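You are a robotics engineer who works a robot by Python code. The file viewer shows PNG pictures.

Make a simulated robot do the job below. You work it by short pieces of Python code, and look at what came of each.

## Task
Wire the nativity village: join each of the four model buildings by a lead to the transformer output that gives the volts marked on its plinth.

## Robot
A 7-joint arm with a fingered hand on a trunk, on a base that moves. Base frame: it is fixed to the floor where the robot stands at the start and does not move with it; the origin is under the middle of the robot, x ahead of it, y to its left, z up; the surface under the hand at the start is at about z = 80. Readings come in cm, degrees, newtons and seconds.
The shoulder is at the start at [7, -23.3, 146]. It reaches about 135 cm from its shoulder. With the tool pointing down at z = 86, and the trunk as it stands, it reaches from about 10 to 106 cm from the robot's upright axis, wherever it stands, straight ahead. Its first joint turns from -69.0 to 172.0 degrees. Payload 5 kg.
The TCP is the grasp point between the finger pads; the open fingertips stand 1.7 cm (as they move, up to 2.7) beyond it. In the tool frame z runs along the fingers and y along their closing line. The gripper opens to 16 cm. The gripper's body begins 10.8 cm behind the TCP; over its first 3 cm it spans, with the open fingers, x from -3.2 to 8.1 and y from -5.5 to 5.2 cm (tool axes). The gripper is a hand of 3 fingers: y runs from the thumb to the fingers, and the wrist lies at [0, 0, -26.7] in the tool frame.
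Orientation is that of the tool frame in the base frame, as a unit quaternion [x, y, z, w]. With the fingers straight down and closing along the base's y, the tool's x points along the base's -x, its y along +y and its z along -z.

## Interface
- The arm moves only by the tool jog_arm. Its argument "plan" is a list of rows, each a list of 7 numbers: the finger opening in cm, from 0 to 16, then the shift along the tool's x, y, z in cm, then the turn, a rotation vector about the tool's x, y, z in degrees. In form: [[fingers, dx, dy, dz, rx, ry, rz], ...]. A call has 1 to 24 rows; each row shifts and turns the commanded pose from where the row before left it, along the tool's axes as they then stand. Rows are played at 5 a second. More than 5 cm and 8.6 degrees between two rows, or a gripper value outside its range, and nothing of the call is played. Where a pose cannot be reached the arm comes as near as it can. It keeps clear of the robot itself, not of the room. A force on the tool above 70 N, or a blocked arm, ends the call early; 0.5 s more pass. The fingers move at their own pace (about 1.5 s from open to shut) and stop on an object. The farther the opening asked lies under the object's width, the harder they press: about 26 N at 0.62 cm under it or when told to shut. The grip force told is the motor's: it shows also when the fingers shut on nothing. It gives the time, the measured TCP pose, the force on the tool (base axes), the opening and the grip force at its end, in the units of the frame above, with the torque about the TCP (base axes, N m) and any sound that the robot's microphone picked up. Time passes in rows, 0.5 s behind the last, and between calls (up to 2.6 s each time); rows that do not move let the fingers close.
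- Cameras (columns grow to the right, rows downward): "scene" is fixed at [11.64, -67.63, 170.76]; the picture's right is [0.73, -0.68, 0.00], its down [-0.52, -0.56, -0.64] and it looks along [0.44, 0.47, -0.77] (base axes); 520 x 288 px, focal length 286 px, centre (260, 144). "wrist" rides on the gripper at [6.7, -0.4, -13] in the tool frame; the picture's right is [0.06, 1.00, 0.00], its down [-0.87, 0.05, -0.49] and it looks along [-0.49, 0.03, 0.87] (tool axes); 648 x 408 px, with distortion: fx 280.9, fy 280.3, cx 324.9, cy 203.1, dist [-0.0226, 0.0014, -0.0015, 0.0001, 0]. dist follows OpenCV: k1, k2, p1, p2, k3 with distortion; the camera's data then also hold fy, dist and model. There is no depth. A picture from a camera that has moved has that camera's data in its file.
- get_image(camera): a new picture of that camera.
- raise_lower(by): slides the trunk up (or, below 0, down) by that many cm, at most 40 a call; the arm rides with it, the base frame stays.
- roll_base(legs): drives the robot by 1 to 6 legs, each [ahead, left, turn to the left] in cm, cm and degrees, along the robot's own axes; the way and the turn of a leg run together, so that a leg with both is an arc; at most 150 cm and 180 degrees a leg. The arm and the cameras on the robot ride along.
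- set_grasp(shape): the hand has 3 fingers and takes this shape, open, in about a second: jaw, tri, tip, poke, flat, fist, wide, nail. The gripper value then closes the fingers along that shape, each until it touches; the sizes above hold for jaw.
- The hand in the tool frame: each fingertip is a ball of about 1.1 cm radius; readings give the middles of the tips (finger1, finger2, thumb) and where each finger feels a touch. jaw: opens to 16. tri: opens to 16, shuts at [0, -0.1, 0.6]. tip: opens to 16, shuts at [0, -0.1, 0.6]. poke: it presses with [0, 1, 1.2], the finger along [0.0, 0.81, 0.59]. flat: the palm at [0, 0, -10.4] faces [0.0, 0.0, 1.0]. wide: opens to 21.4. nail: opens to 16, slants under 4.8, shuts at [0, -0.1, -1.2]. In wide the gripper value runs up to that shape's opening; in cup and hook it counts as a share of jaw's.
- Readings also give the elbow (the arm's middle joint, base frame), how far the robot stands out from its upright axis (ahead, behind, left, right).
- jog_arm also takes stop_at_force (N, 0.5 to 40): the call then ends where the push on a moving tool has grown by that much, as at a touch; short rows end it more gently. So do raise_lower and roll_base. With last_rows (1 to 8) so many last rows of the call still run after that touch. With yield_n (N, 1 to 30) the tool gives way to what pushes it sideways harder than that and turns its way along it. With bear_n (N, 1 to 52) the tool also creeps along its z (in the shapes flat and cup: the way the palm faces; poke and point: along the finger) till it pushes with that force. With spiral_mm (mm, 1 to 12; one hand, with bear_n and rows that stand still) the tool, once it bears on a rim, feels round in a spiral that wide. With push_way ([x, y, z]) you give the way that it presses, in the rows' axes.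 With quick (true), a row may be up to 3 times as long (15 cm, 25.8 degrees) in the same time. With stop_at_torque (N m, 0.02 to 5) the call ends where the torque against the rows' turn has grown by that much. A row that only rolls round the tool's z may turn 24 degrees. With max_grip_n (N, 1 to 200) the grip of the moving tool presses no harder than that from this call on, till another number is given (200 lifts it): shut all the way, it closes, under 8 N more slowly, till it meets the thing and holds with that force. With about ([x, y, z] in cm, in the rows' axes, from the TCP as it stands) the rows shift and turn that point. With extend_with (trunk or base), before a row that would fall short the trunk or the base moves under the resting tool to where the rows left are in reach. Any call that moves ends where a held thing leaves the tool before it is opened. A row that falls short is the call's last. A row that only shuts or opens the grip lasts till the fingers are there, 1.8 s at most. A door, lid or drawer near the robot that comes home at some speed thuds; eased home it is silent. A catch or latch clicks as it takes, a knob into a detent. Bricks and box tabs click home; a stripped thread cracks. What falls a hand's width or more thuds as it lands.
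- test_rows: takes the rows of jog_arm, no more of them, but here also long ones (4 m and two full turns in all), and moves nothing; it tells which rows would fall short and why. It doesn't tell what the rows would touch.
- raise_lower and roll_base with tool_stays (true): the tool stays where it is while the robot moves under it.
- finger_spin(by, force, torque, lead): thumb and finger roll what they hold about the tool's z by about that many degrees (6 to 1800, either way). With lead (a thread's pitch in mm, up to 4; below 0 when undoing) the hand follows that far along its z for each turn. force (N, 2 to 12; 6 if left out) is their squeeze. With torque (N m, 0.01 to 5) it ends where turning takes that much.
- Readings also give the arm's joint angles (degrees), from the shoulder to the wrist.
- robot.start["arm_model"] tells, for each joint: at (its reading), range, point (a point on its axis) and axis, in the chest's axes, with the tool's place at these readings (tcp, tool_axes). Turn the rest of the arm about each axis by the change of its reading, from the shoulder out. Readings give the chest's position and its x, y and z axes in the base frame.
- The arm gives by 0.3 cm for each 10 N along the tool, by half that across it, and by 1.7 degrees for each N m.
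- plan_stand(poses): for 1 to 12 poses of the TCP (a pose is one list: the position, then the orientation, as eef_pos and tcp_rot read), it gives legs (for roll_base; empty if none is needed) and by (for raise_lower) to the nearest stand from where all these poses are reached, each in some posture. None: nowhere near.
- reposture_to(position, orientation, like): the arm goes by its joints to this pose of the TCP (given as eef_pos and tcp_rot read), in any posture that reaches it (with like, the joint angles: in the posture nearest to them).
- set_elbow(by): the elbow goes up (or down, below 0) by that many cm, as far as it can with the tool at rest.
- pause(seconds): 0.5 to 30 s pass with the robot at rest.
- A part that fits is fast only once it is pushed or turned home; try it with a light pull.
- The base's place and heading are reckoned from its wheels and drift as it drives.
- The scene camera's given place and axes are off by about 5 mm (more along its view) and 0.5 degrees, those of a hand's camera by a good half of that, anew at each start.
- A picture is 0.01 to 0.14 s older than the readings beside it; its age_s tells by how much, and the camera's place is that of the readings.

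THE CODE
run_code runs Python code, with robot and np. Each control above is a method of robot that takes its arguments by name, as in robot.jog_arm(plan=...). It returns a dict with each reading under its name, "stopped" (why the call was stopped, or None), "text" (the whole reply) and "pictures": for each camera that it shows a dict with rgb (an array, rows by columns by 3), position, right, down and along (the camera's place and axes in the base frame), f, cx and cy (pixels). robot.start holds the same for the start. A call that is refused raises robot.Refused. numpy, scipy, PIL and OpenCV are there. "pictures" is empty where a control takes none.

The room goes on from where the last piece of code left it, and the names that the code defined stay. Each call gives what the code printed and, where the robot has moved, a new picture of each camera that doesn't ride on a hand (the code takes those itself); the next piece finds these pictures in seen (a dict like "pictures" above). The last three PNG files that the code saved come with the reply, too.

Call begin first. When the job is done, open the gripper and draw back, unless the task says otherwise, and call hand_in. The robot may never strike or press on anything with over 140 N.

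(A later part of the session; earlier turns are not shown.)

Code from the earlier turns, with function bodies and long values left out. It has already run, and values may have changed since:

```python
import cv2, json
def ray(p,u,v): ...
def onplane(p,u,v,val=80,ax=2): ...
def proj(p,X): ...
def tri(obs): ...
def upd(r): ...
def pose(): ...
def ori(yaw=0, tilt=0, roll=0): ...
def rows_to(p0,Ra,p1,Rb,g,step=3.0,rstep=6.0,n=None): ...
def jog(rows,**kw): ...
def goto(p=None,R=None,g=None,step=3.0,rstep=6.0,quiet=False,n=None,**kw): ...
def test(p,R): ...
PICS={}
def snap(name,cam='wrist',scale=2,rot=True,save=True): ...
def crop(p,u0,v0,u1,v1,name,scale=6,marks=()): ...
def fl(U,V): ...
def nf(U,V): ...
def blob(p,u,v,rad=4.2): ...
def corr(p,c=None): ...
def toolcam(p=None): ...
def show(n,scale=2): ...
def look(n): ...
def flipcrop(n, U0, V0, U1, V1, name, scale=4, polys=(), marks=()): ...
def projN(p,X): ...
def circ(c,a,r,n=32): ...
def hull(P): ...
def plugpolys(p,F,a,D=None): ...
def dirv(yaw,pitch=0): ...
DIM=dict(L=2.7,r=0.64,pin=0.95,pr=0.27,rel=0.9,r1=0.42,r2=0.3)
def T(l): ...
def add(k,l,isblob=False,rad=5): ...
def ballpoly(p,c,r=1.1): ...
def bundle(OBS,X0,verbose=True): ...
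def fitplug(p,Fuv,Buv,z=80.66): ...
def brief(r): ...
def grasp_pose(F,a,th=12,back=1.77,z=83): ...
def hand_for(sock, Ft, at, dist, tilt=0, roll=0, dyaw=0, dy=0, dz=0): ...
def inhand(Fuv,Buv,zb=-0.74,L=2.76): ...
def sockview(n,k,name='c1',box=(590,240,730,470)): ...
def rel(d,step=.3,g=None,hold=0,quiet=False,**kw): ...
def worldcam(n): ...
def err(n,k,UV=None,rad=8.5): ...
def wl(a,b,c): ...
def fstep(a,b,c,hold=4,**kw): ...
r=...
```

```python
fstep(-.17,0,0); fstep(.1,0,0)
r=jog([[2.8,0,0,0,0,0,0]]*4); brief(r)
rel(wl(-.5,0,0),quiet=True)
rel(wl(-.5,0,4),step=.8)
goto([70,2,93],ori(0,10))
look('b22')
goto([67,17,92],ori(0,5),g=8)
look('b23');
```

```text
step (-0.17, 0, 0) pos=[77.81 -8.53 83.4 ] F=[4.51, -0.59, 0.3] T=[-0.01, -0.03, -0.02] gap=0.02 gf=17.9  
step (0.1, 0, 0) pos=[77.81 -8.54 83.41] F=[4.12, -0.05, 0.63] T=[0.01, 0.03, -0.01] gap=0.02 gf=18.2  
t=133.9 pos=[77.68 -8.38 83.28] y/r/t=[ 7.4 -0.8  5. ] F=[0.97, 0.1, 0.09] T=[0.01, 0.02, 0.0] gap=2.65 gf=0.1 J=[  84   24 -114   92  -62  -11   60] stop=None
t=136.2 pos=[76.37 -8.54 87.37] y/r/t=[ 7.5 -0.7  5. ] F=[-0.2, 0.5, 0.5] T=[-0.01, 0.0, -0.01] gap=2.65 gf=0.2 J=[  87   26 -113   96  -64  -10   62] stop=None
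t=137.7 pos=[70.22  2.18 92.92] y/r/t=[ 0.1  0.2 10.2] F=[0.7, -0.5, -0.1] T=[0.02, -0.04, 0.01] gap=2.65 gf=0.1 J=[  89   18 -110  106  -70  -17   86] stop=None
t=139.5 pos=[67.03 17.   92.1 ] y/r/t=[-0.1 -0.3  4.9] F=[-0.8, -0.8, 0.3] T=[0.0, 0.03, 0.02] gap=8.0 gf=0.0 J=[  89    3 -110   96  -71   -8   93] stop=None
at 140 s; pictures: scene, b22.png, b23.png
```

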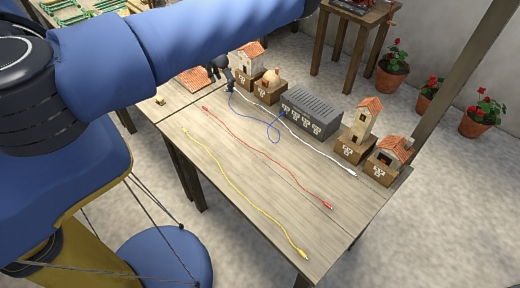

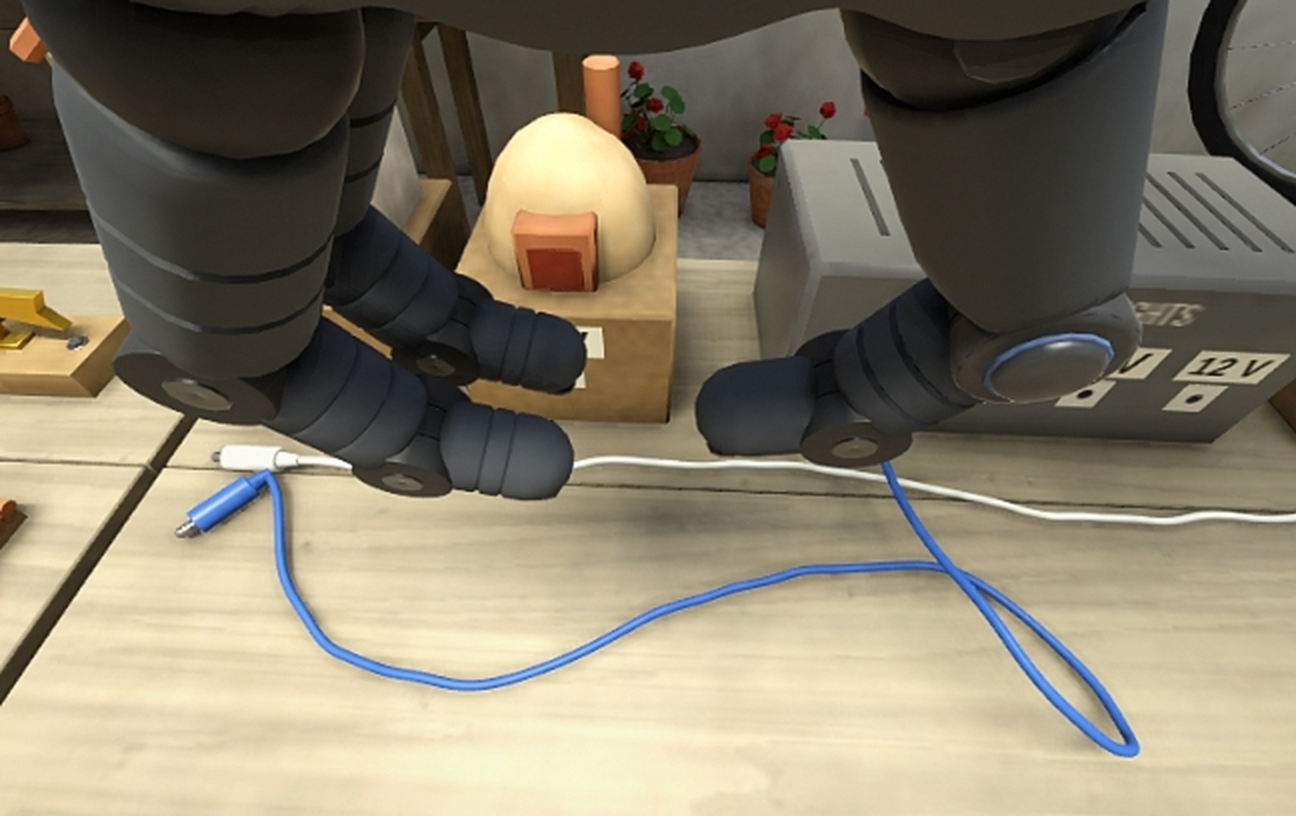

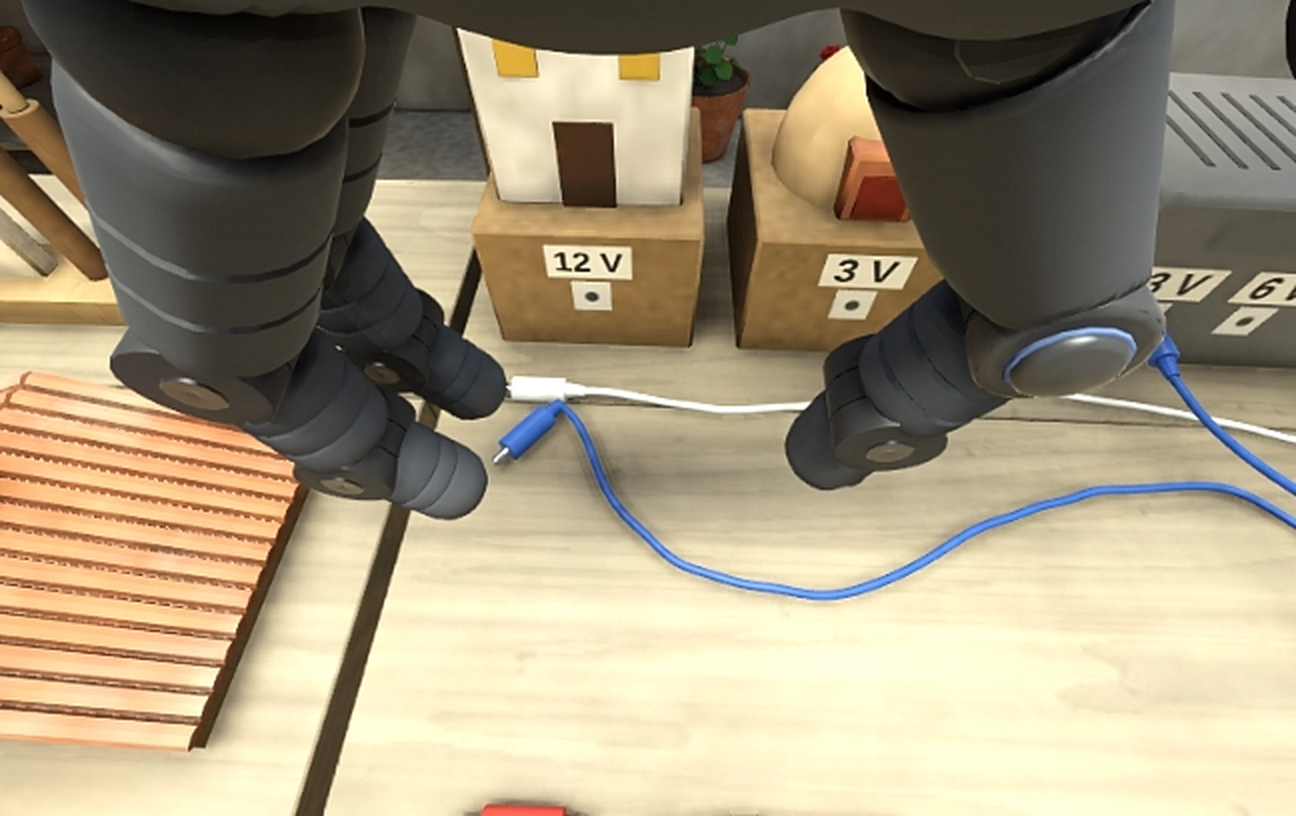

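```python
p=corr(PICS['b23'])
for nm,(U,V,z) in dict(btip=(497,460,80.7),bF=(508,450,80.7),bB=(549,414,80.7),btail=(561,405,80.6),c1=(585,440,80.3),c2=(605,490,80.3),c3=(640,533,80.3),c4=(690,568,80.3),c5=(760,585,80.3),c6=(830,596,80.3),wF=(512,389,80.7),wB=(565,389,80.7),roof1=(306,488,80.2),roof2=(197,747,80.2),roof3=(25,375,83),base=(150,322,80)).items():
    print(nm,onplane(p,*fl(U,V),z))
```

```text
btip [71.71 24.05 80.7 ]
bF [72.29 23.63 80.7 ]
bB [74.52 21.94 80.7 ]
btail [75.18 21.43 80.6 ]
c1 [73.32 19.99 80.3 ]
c2 [70.6  18.73 80.3 ]
c3 [68.54 16.95 80.3 ]
c4 [67.04 14.67 80.3 ]
c5 [66.45 11.64 80.3 ]
c6 [66.13  8.67 80.3 ]
wF [75.99 24.13 80.7 ]
wB [76.15 21.34 80.7 ]
roof1 [69.94 33.08 80.2 ]
roof2 [59.15 33.04 80.2 ]
roof3 [73.88 47.71 83.  ]
base [80.29 47.08 80.  ]
at 140 s; pictures: none, as the robot has not moved
```

```python
def down_and_shut(g=2.8,grip=5,maxd=1.8):
    n=int(maxd/.15)
    r=jog([[g,0,0,.15,0,0,0]]*n,stop_at_force=2.5); brief(r)
    r=jog([[g,0,0,0,0,0,0]]*3,bear_n=3); brief(r)
    r=jog([[0,0,0,0,0,0,0]]*8,bear_n=3,max_grip_n=grip); brief(r); print(r['fingertips'])
    return r
goto([68.55,16.95,85],ori(48.8,0),g=2.4)
goto([68.55,16.95,81.2],ori(48.8,0),step=1.2)
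look('c0')
down_and_shut(2.4,4)
look('c1');
```

```text
t=141.9 pos=[68.59 16.86 84.87] y/r/t=[48.7  0.1  0.3] F=[-0.3, 0.0, -0.7] T=[0.01, 0.01, 0.02] gap=2.37 gf=0.1 J=[  89    0 -119   88  -60    0   40] stop=None
t=143.1 pos=[68.55 16.85 81.17] y/r/t=[48.7 -0.2 -0.1] F=[-1.0, -1.1, 0.2] T=[0.02, 0.0, 0.01] gap=2.37 gf=0.0 J=[  86   -1 -121   84  -59   -2   38] stop=None
t=145.8 pos=[68.53 17.08 79.84] y/r/t=[48.7 -0.3  0. ] F=[0.0, 0.3, 1.4] T=[0.02, 0.03, -0.03] gap=2.43 gf=0.1 J=[  85   -2 -122   83  -58   -2   37] stop=stopped in row 11: the force on the tool changed by as much as was asked; the commanded pose now lies on the row's line, as far along as the tool got
   extra {'touch': [None, [-1.62, 2.16, -0.21], None]}
t=146.9 pos=[68.48 17.13 79.83] y/r/t=[48.7 -0.2  0.1] F=[-0.39, -0.12, 2.74] T=[0.03, 0.04, 0.01] gap=2.38 gf=0.0 J=[  84   -2 -122   83  -58   -2   37] stop=None
   extra {'touch': [[1.46, 1.9, -0.2], [-1.49, 1.86, -0.2], None]}
t=148.9 pos=[68.56 17.06 79.79] y/r/t=[48.7 -0.3  0. ] F=[-0.19, -0.14, 3.82] T=[0.04, -0.02, 0.0] gap=0.03 gf=4.1 J=[  85   -2 -122   83  -58   -2   37] stop=None
   extra {'touch': [None, [-1.49, 0.48, -0.06], [0.02, -0.89, -0.02]]}
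[[1.5, 0.53, -1.14], [-1.52, 0.47, -1.1], [0.02, -1.0, -1.31]]
at 149 s; pictures: scene, c0.png, c1.png
```

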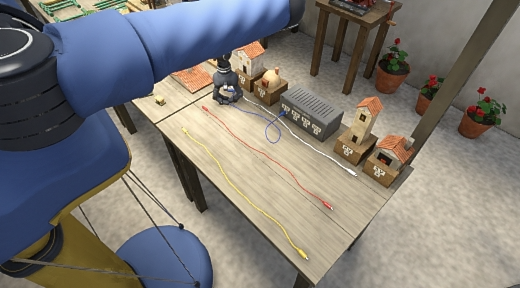

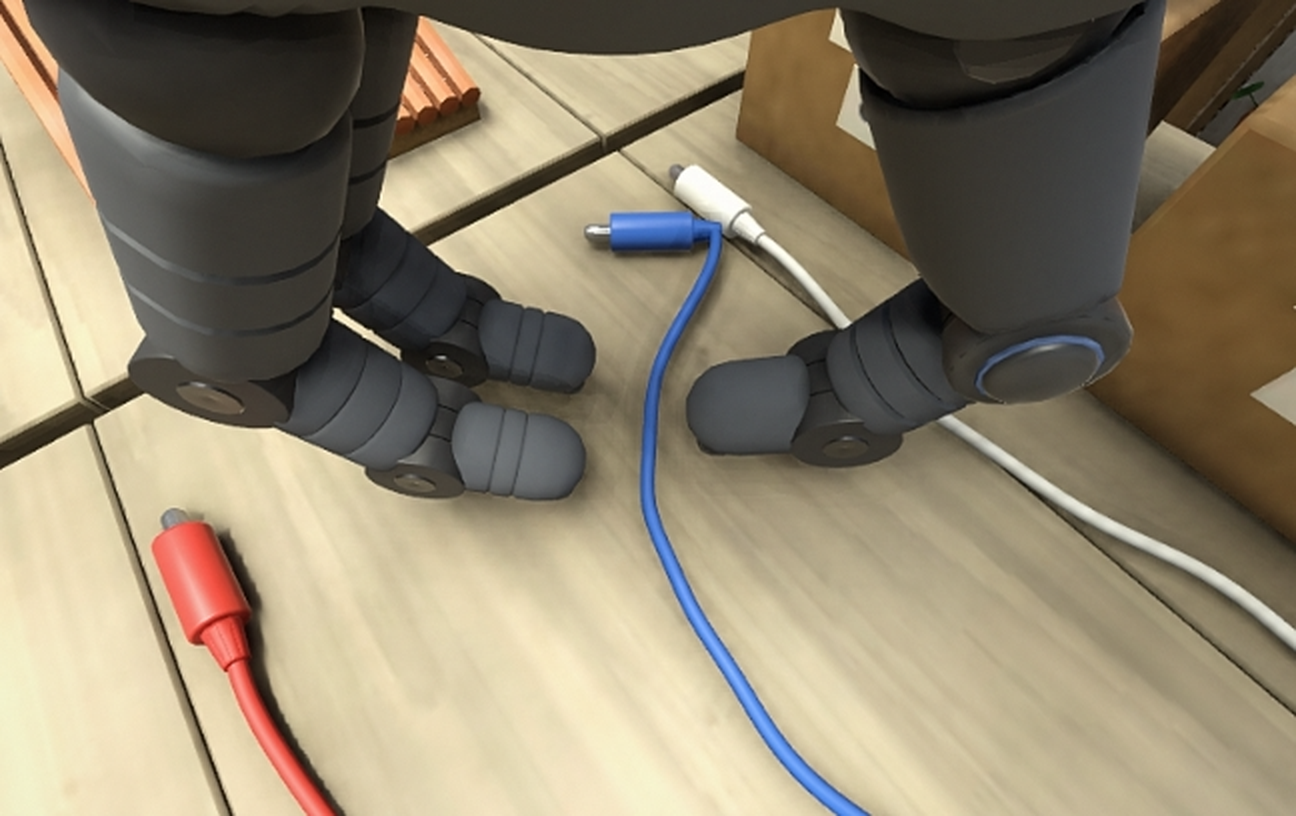

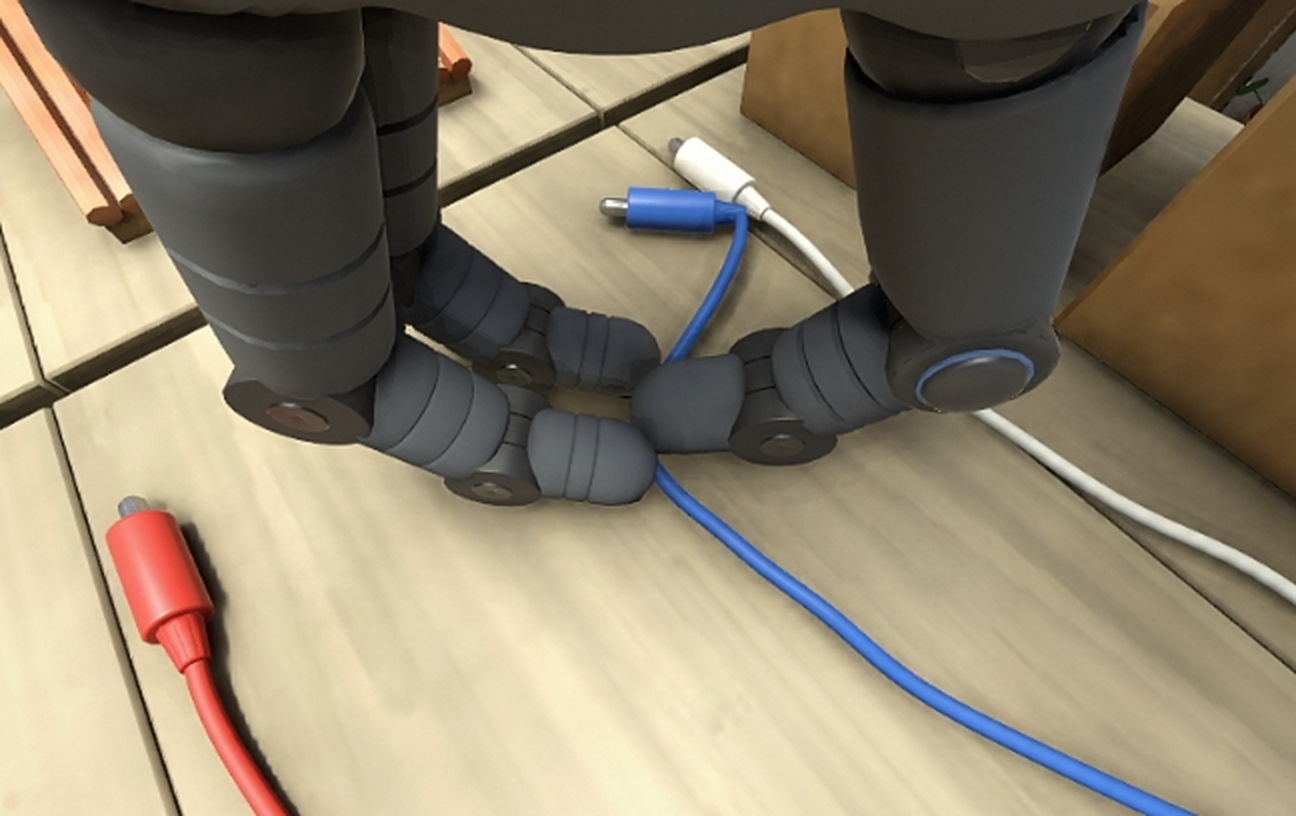

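```python
rel([0,0,.5],step=.25)
rel([-3,-3.5,0],step=.6)
look('c0')
rel([-2.5,-3.5,0],step=.6)
look('c1');
```

```text
t=150.1 pos=[68.57 17.   80.4 ] y/r/t=[48.7 -0.3  0. ] F=[0.2, 0.5, 1.1] T=[0.0, 0.0, -0.01] gap=0.03 gf=4.0 J=[  85   -2 -121   84  -59   -2   37] stop=None
t=152.2 pos=[65.53 13.51 80.38] y/r/t=[48.7 -0.2 -0.4] F=[-0.2, 0.2, 0.5] T=[0.02, -0.02, 0.0] gap=0.03 gf=4.1 J=[  85    2 -122   90  -59   -5   39] stop=None
t=154.4 pos=[62.89 10.08 80.35] y/r/t=[48.7 -0.1 -0.4] F=[-0.6, 0.2, -0.5] T=[-0.01, -0.01, -0.01] gap=0.03 gf=4.2 J=[  86    5 -122   96  -58   -8   41] stop=None
at 155 s; pictures: scene, c0.png, c1.png
```

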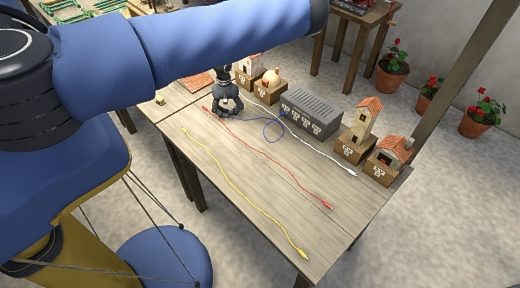

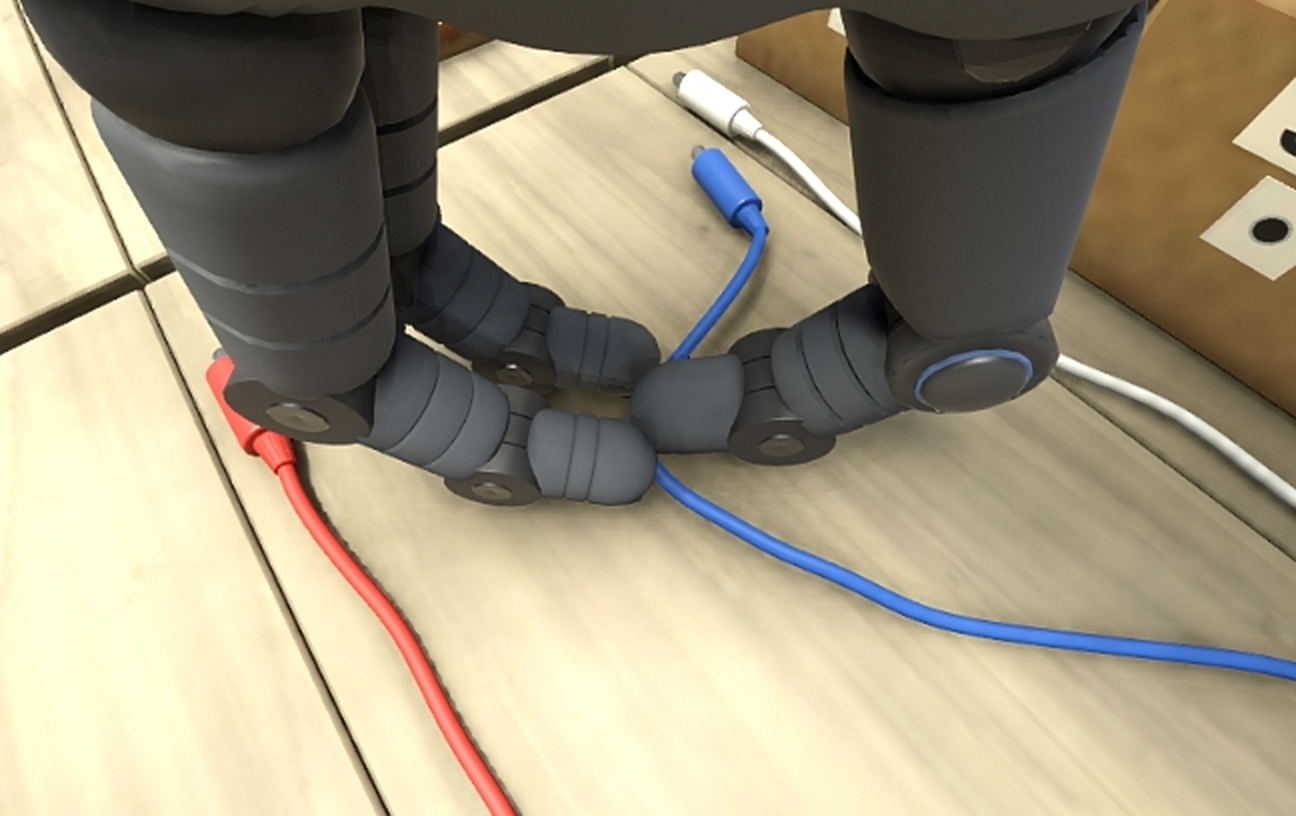

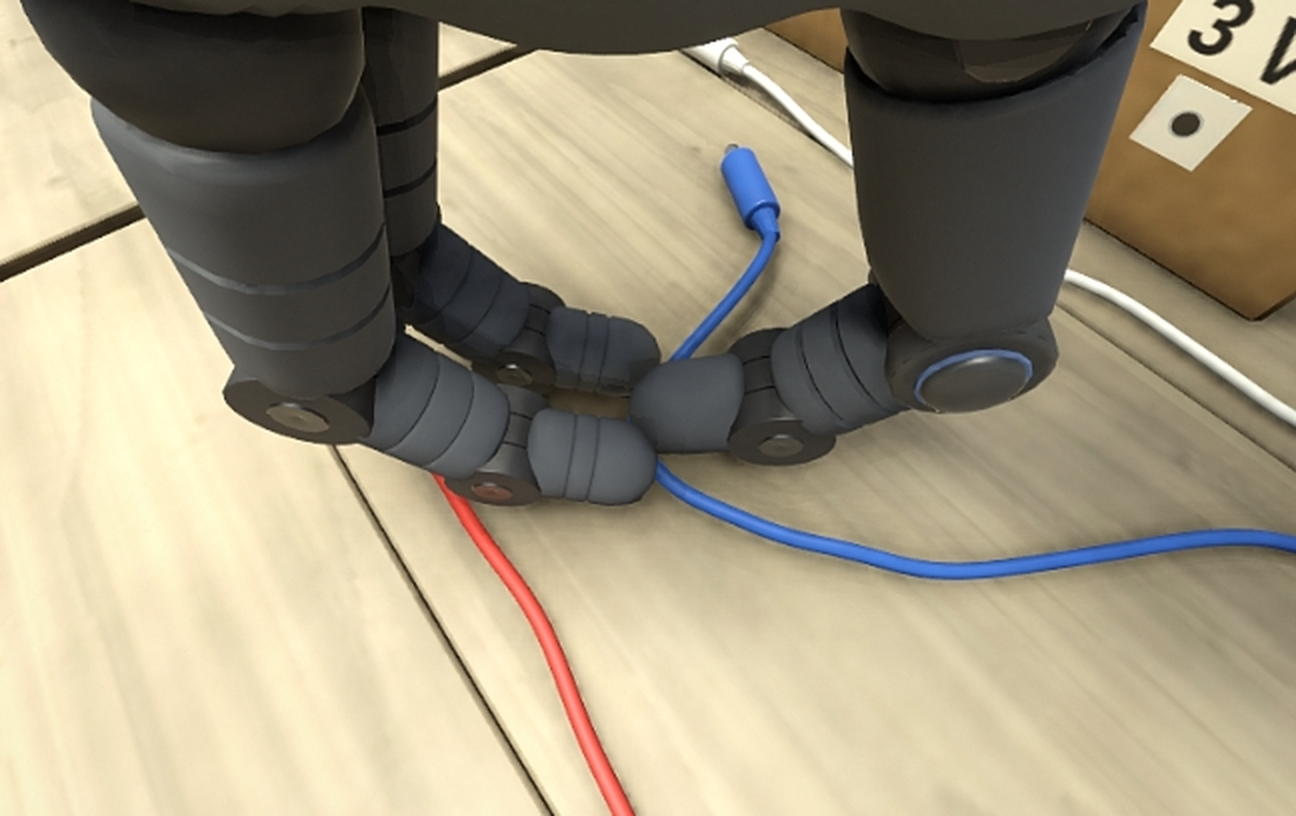

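```python
rel([-2,-1,0],step=.5)
rel([0,0,-.3],step=.2,quiet=True)
r=jog([[2.8,0,0,0,0,0,0]]*3)
rel([0,0,3.5],step=.8)
look('c0')
```

```text
t=156.1 pos=[61.    9.18 80.42] y/r/t=[48.7 -0.2 -0.4] F=[0.3, 0.5, 0.6] T=[0.01, -0.05, 0.01] gap=0.03 gf=4.2 J=[  85    6 -122   99  -58  -10   42] stop=None
t=160.5 pos=[61.1   8.92 83.58] y/r/t=[48.7 -0.1 -0.4] F=[-0.3, -0.7, -0.2] T=[-0.02, 0.02, 0.03] gap=2.65 gf=0.1 J=[  88    7 -121  101  -60   -8   44] stop=None
at 161 s; pictures: scene, c0.png
```

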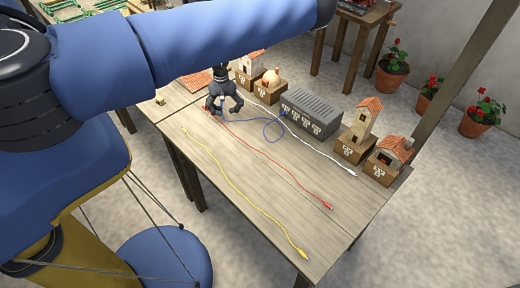

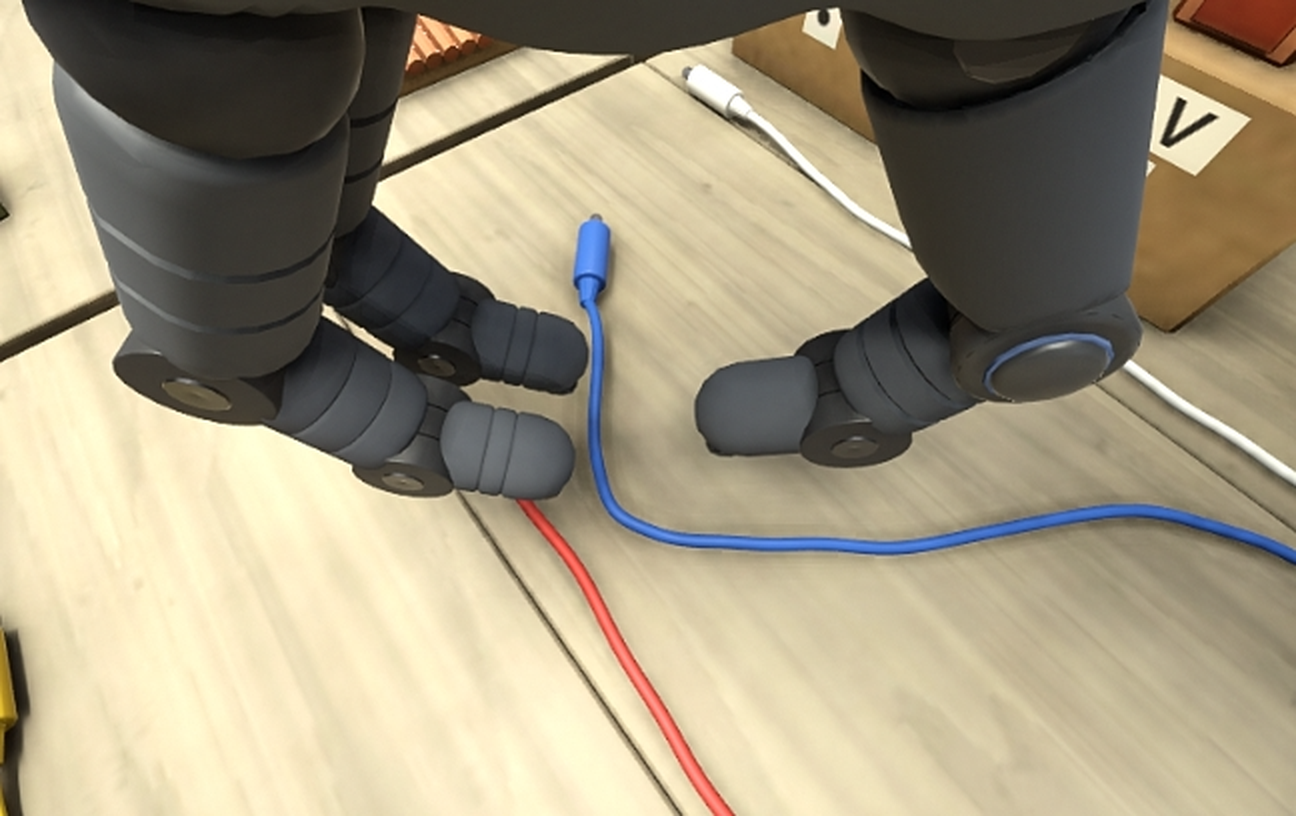

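```python
from scipy.optimize import minimize
def colmap(rgb,col):
    x=rgb.astype(np.float32)+4; R,G,B=x[...,0],x[...,1],x[...,2]
    if col=='blue': s=((B-R)/(B+R)-.19)/.12
    if col=='red': s=((R-G)/(R+G)-.2)/.12
    if col=='yellow': s=((G-B)/(G+B)-.33)/.12
    if col=='white': s=np.minimum((B/R-.875)/.05,(x.mean(2)-WTHR)/25)
    return np.clip(s,-1,1)
WTHR=130
def scorer(n,col,cam,F,a,occl=()):
    S=colmap(PICS[n]['rgb'],col); k=6
    P=np.vstack(plugpolys(cam,F,a)); u0,v0=np.maximum(P.min(0).astype(int)-22,0); u1,v1=P.max(0).astype(int)+22
    sub=S[v0:v1,u0:u1]; S4=cv2.resize(sub,None,fx=k,fy=k,interpolation=cv2.INTER_LINEAR)
    def m(pl): return np.round(((pl-[u0,v0]+.5)*k-.5)*16).astype(np.int32)
    if len(occl):
        O=np.zeros(S4.shape,np.uint8)
        for pl in occl: cv2.fillConvexPoly(O,m(pl),1,cv2.LINE_8,4)
        S4=S4*(1-O)
    def sc(F,a):
        M=np.zeros(S4.shape,np.uint8); b,pn,rl=plugpolys(cam,F,a)
        cv2.fillConvexPoly(M,m(b),255,cv2.LINE_AA,4); cv2.fillConvexPoly(M,m(rl),255,cv2.LINE_AA,4)
        return float((S4*M).sum())/255/k/k
    return sc
DIM.update(L=2.76,r=.63)
def fit_table(n,col,F,a,z=80.7,name='c1'):
    cam=worldcam(n); sc=scorer(n,col,cam,F,a)
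    y0=np.degrees(np.arctan2(a[1],a[0])); M=F-a*1.4
    def un(x): aa=dirv(y0+x[2]*20); return np.array([M[0]+x[0],M[1]+x[1],z])+aa*1.4,aa
    s=minimize(lambda x:-sc(*un(x)),np.zeros(3),method='Nelder-Mead',options=dict(initial_simplex=np.vstack([np.zeros(3),np.eye(3)*.3]),xatol=.005,fatol=.05))
    F,a=un(s.x); print('table fit',F,'yaw',round(y0+s.x[2]*20,1),'score',round(-s.fun))
    if name:
        P=np.vstack(plugpolys(cam,F,a)); c=((np.array([647.25,407.25])-P.mean(0))*2).astype(int)
        flipcrop(n,max(c[0]-150,0),max(c[1]-110,0),min(c[0]+150,1296),min(c[1]+110,816),name,3,polys=plugpolys(cam,F,a))
    return F,a
F,a=fitplug(worldcam('c0'),(595,228),(590,281),80.7)
F,a=fit_table('c0','blue',F,a)
pg,Rg=grasp_pose(F,a,th=9,back=1.7,z=83.5); goto(pg,Rg,g=2.8)
pg[2]=82; goto(pg,Rg)
look('c0')
F,a=fit_table('c0','blue',F,a)
print(grasp_pose(F,a,th=9,back=1.7)[0]-pose()[0])
```

```text
len 2.82 front [66.11 18.33 80.7 ] yaw 50.6
table fit [65.96 18.19 80.7 ] yaw 50.7 score 547
t=165.5 pos=[64.25 16.35 83.33] y/r/t=[59.9  0.1  0.1] F=[1.2, -0.2, -0.5] T=[0.0, 0.02, -0.01] gap=2.65 gf=0.0 J=[  88    0 -121   92  -59   -3   32] stop=None
t=166.2 pos=[64.62 16.26 82.31] y/r/t=[59.8  0.1  0.1] F=[-0.6, 0.1, -0.1] T=[-0.01, -0.01, -0.03] gap=2.65 gf=0.0 J=[  87    0 -122   91  -58   -4   31] stop=None
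table fit [68.75 24.17 80.7 ] yaw 10.7 score 0
[1.76 7.34 0.69]
at 166 s; pictures: scene, c0.png, c1.png
```

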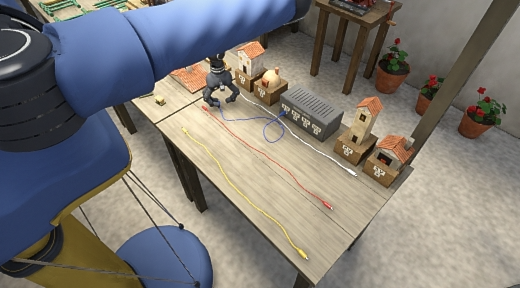

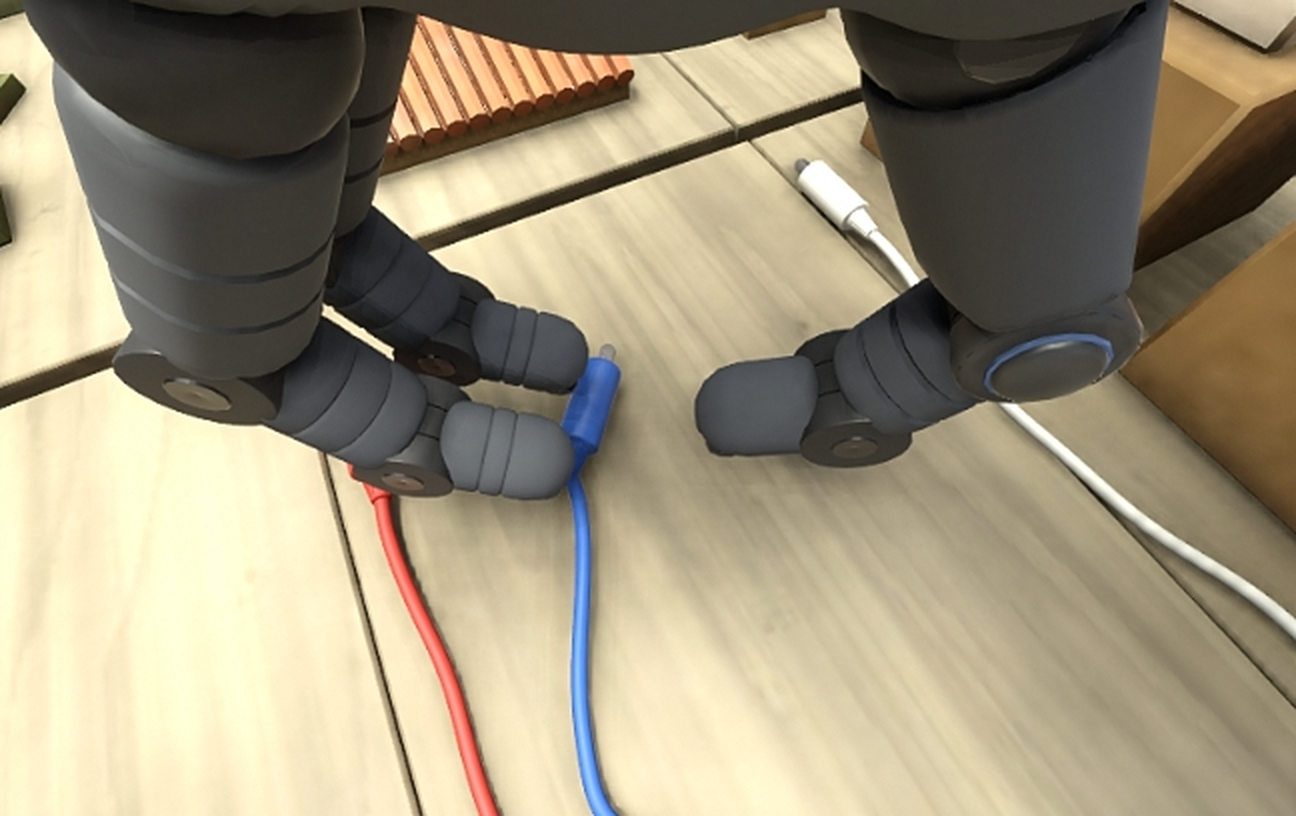

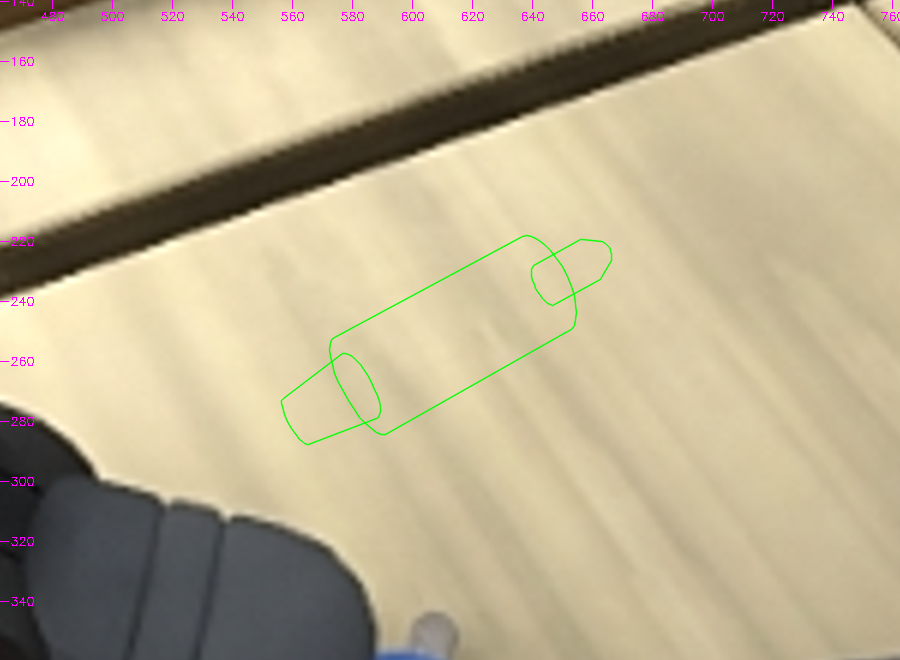

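```python
def fit_table(n,col,F,a,z=80.7,name='c1',wide=1.8):
    cam=worldcam(n)
    y0=np.degrees(np.arctan2(a[1],a[0])); M=F-a*1.4
    def un(x): aa=dirv(y0+x[2]*20); return np.array([M[0]+x[0],M[1]+x[1],z])+aa*1.4,aa
    # coarse search on the colour map
    S=cv2.GaussianBlur(colmap(PICS[n]['rgb'],col),(0,0),3.0); best=(-9,None)
    for dx in np.arange(-wide,wide+.01,.2):
        for dy in np.arange(-wide,wide+.01,.2):
            for dq in (-.75,0,.75):
                f,aa=un([dx,dy,dq]); P=projN(cam,f-np.outer([.4,1,1.7,2.4],aa)).round().astype(int)
                v=S[np.clip(P[:,1],0,407),np.clip(P[:,0],0,647)].mean()
                if v>best[0]: best=(v,np.array([dx,dy,dq]))
    x0=best[1]; sc=scorer(n,col,cam,*un(x0))
    s=minimize(lambda x:-sc(*un(x)),x0,method='Nelder-Mead',options=dict(initial_simplex=x0+np.vstack([np.zeros(3),np.eye(3)*.2]),xatol=.005,fatol=.05))
    F,a=un(s.x); print('table fit',F,'yaw',round(y0+s.x[2]*20,1),'score',round(-s.fun))
    assert -s.fun>80
    if name:
        P=np.vstack(plugpolys(cam,F,a)); c=((np.array([647.25,407.25])-P.mean(0))*2).astype(int)
        flipcrop(n,max(c[0]-150,0),max(c[1]-110,0),min(c[0]+150,1296),min(c[1]+110,816),name,3,polys=plugpolys(cam,F,a))
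    return F,a
upd(robot.pause(seconds=1.5)); snap('c0',save=False)
F,a=fit_table('c0','blue',np.array([65.0,19,80.7]),dirv(50))
pg,Rg=grasp_pose(F,a,th=9,back=1.7,z=82.0); goto(pg,Rg)
look('c0')
F,a=fit_table('c0','blue',F,a)
print(grasp_pose(F,a,th=9,back=1.7)[0]-pose()[0])
```

```text
table fit [64.85 19.49 80.7 ] yaw 51.2 score 728
t=168.5 pos=[63.4  17.56 81.88] y/r/t=[59.7 -0.3 -0. ] F=[0.0, -0.3, -0.3] T=[-0.04, 0.03, -0.01] gap=2.65 gf=0.0 J=[  87   -2 -122   91  -58   -4   33] stop=None
table fit [64.8 19.4 80.7] yaw 50.3 score 1091
[-0.06 -0.11  1.12]
at 169 s; pictures: scene, c0.png, c1.png
```

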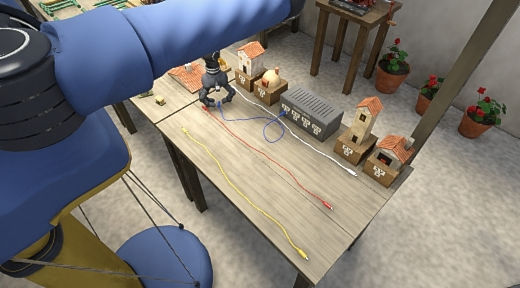

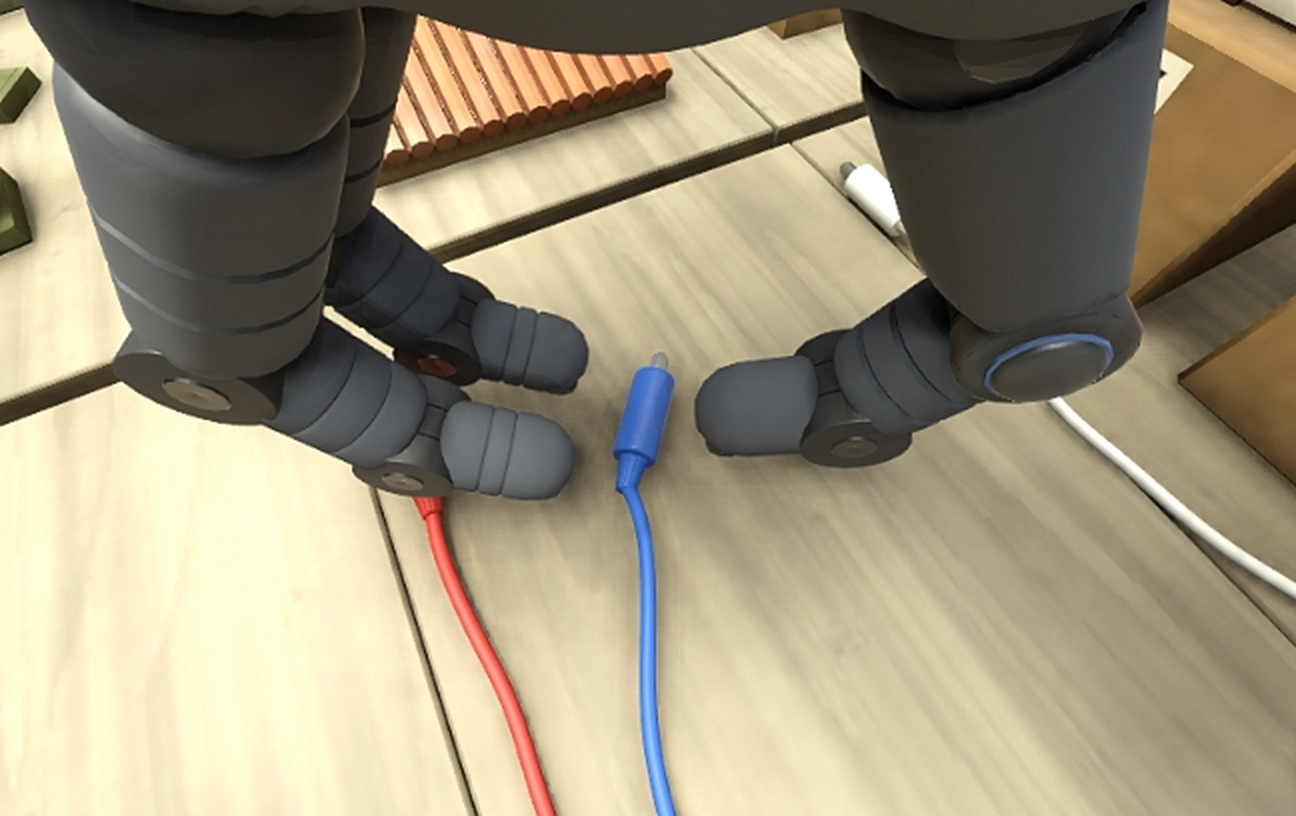

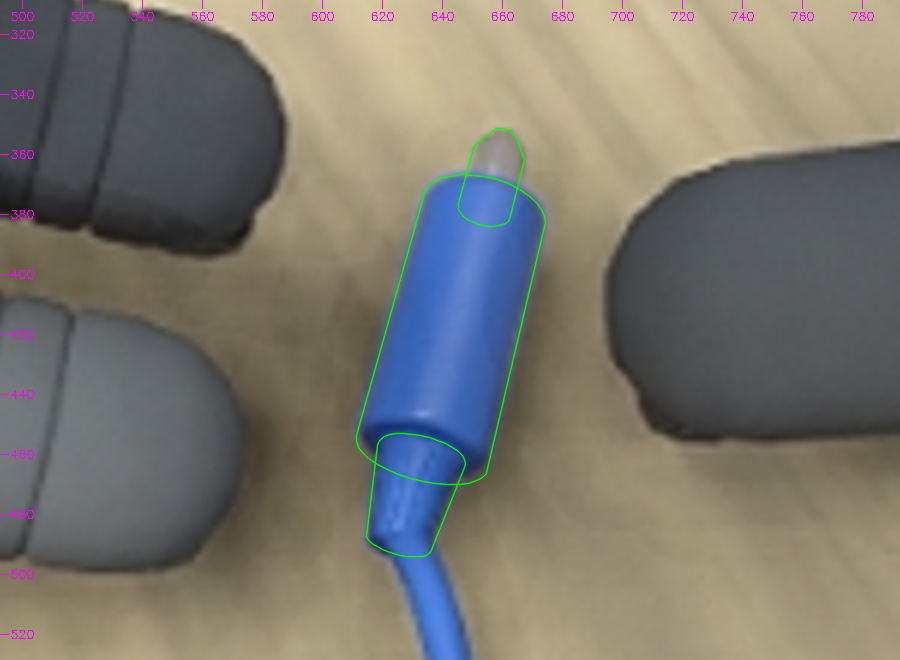

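```python
goto([62,17,88],pose()[1],quiet=True)
r=goto([58,15,88],ori(0,0),g=10); r=jog([[10,0,0,0,0,0,0]]*2); print(r['fingertips'])
look('c0')
Fr,ar=fit_table('c0','red',np.array([58,22.2,80.7]),dirv(90))
```

```text
t=172.0 pos=[58.14 14.88 88.  ] y/r/t=[ 0.3  0.  -0.2] F=[0.6, 0.1, -1.0] T=[0.0, 0.01, 0.0] gap=9.94 gf=0.0 J=[  85    4 -112  102  -69  -10   97] stop=None
[[1.49, 6.05, 0.6], [-1.53, 6.03, 0.48], [0.03, -6.28, 0.46]]
table fit [57.61 22.   80.7 ] yaw 89.5 score 717
at 173 s; pictures: scene, c0.png, c1.png
```

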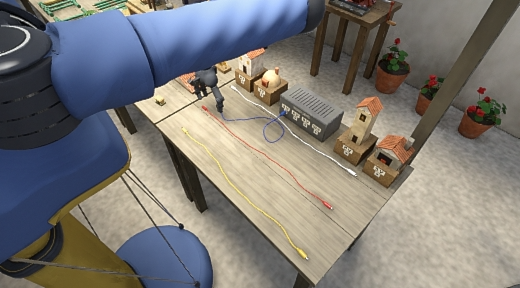

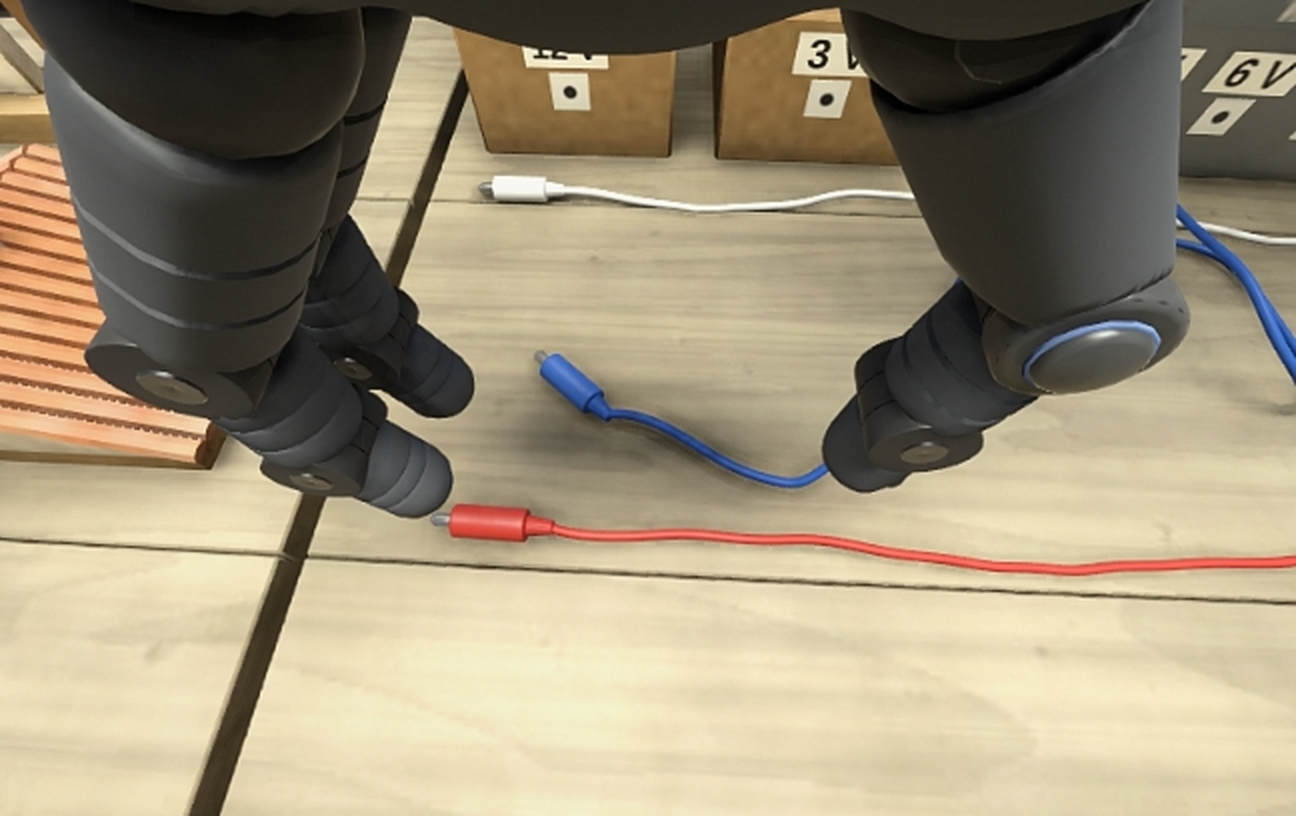

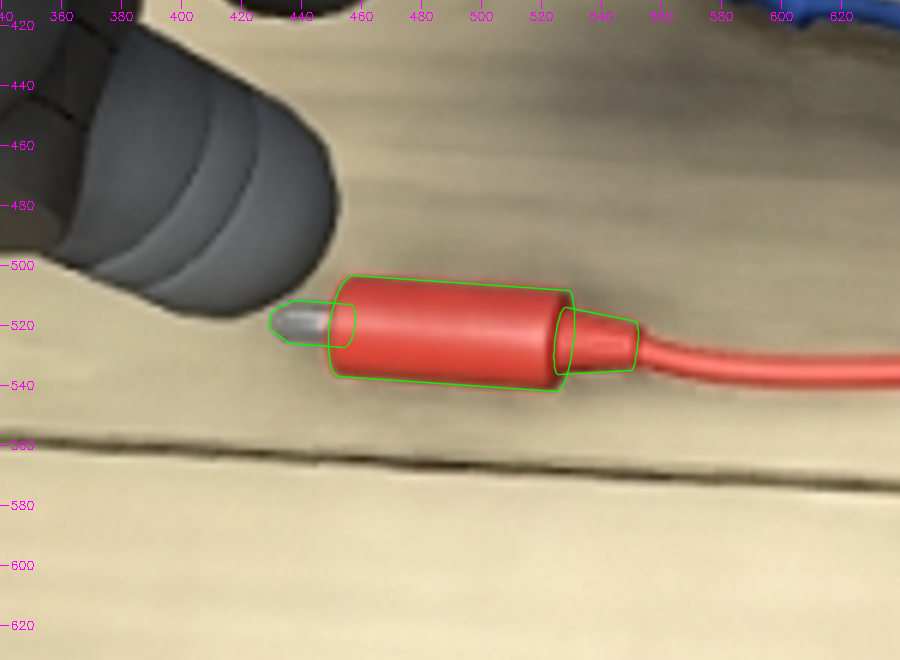

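```python
def straddle(F,a,yaw=0,tilt=0,roll=-6,back=1.7,z=81.5):
    R=ori(yaw,tilt,roll); C=F-a*back; C[2]=z
    return C-R.apply([0,6.05,.55]),R
ps,Rs=straddle(Fr,ar)
goto(ps+[0,0,1.8],Rs)
goto(ps,Rs,step=.2,stop_at_force=2.5)
look('c0')
rel([-6,0,0],step=.5,stop_at_force=5)
look('c1')
rel([0,0,5],step=1)
```

```text
t=173.6 pos=[57.59 14.26 84.39] y/r/t=[-0.2 -5.8 -0.2] F=[-0.3, 0.0, 0.2] T=[0.02, 0.02, 0.02] gap=9.94 gf=0.0 J=[  83    0 -115   98  -72  -10   98] stop=None
t=175.9 pos=[57.52 14.24 82.79] y/r/t=[ 0.2 -6.3  0.2] F=[-0.3, -0.6, -0.8] T=[-0.02, 0.0, 0.0] gap=9.94 gf=0.1 J=[  82    0 -116   96  -72  -11   97] stop=None
t=178.8 pos=[51.48 14.42 82.7 ] y/r/t=[ 0.2 -6.2  0.2] F=[0.4, 0.6, -0.1] T=[0.06, -0.03, -0.01] gap=9.95 gf=0.0 J=[  84   -3 -119  104  -69  -11  106] stop=None
   extra {'touch': [None, [-0.69, 5.89, 1.07], None]}
t=180.2 pos=[51.47 14.33 87.71] y/r/t=[ 0.2 -6.2  0.2] F=[-0.6, 0.5, 0.3] T=[0.03, -0.05, 0.0] gap=9.95 gf=0.1 J=[  87   -2 -116  107  -72   -9  108] stop=None
at 180 s; pictures: scene, c0.png, c1.png
```

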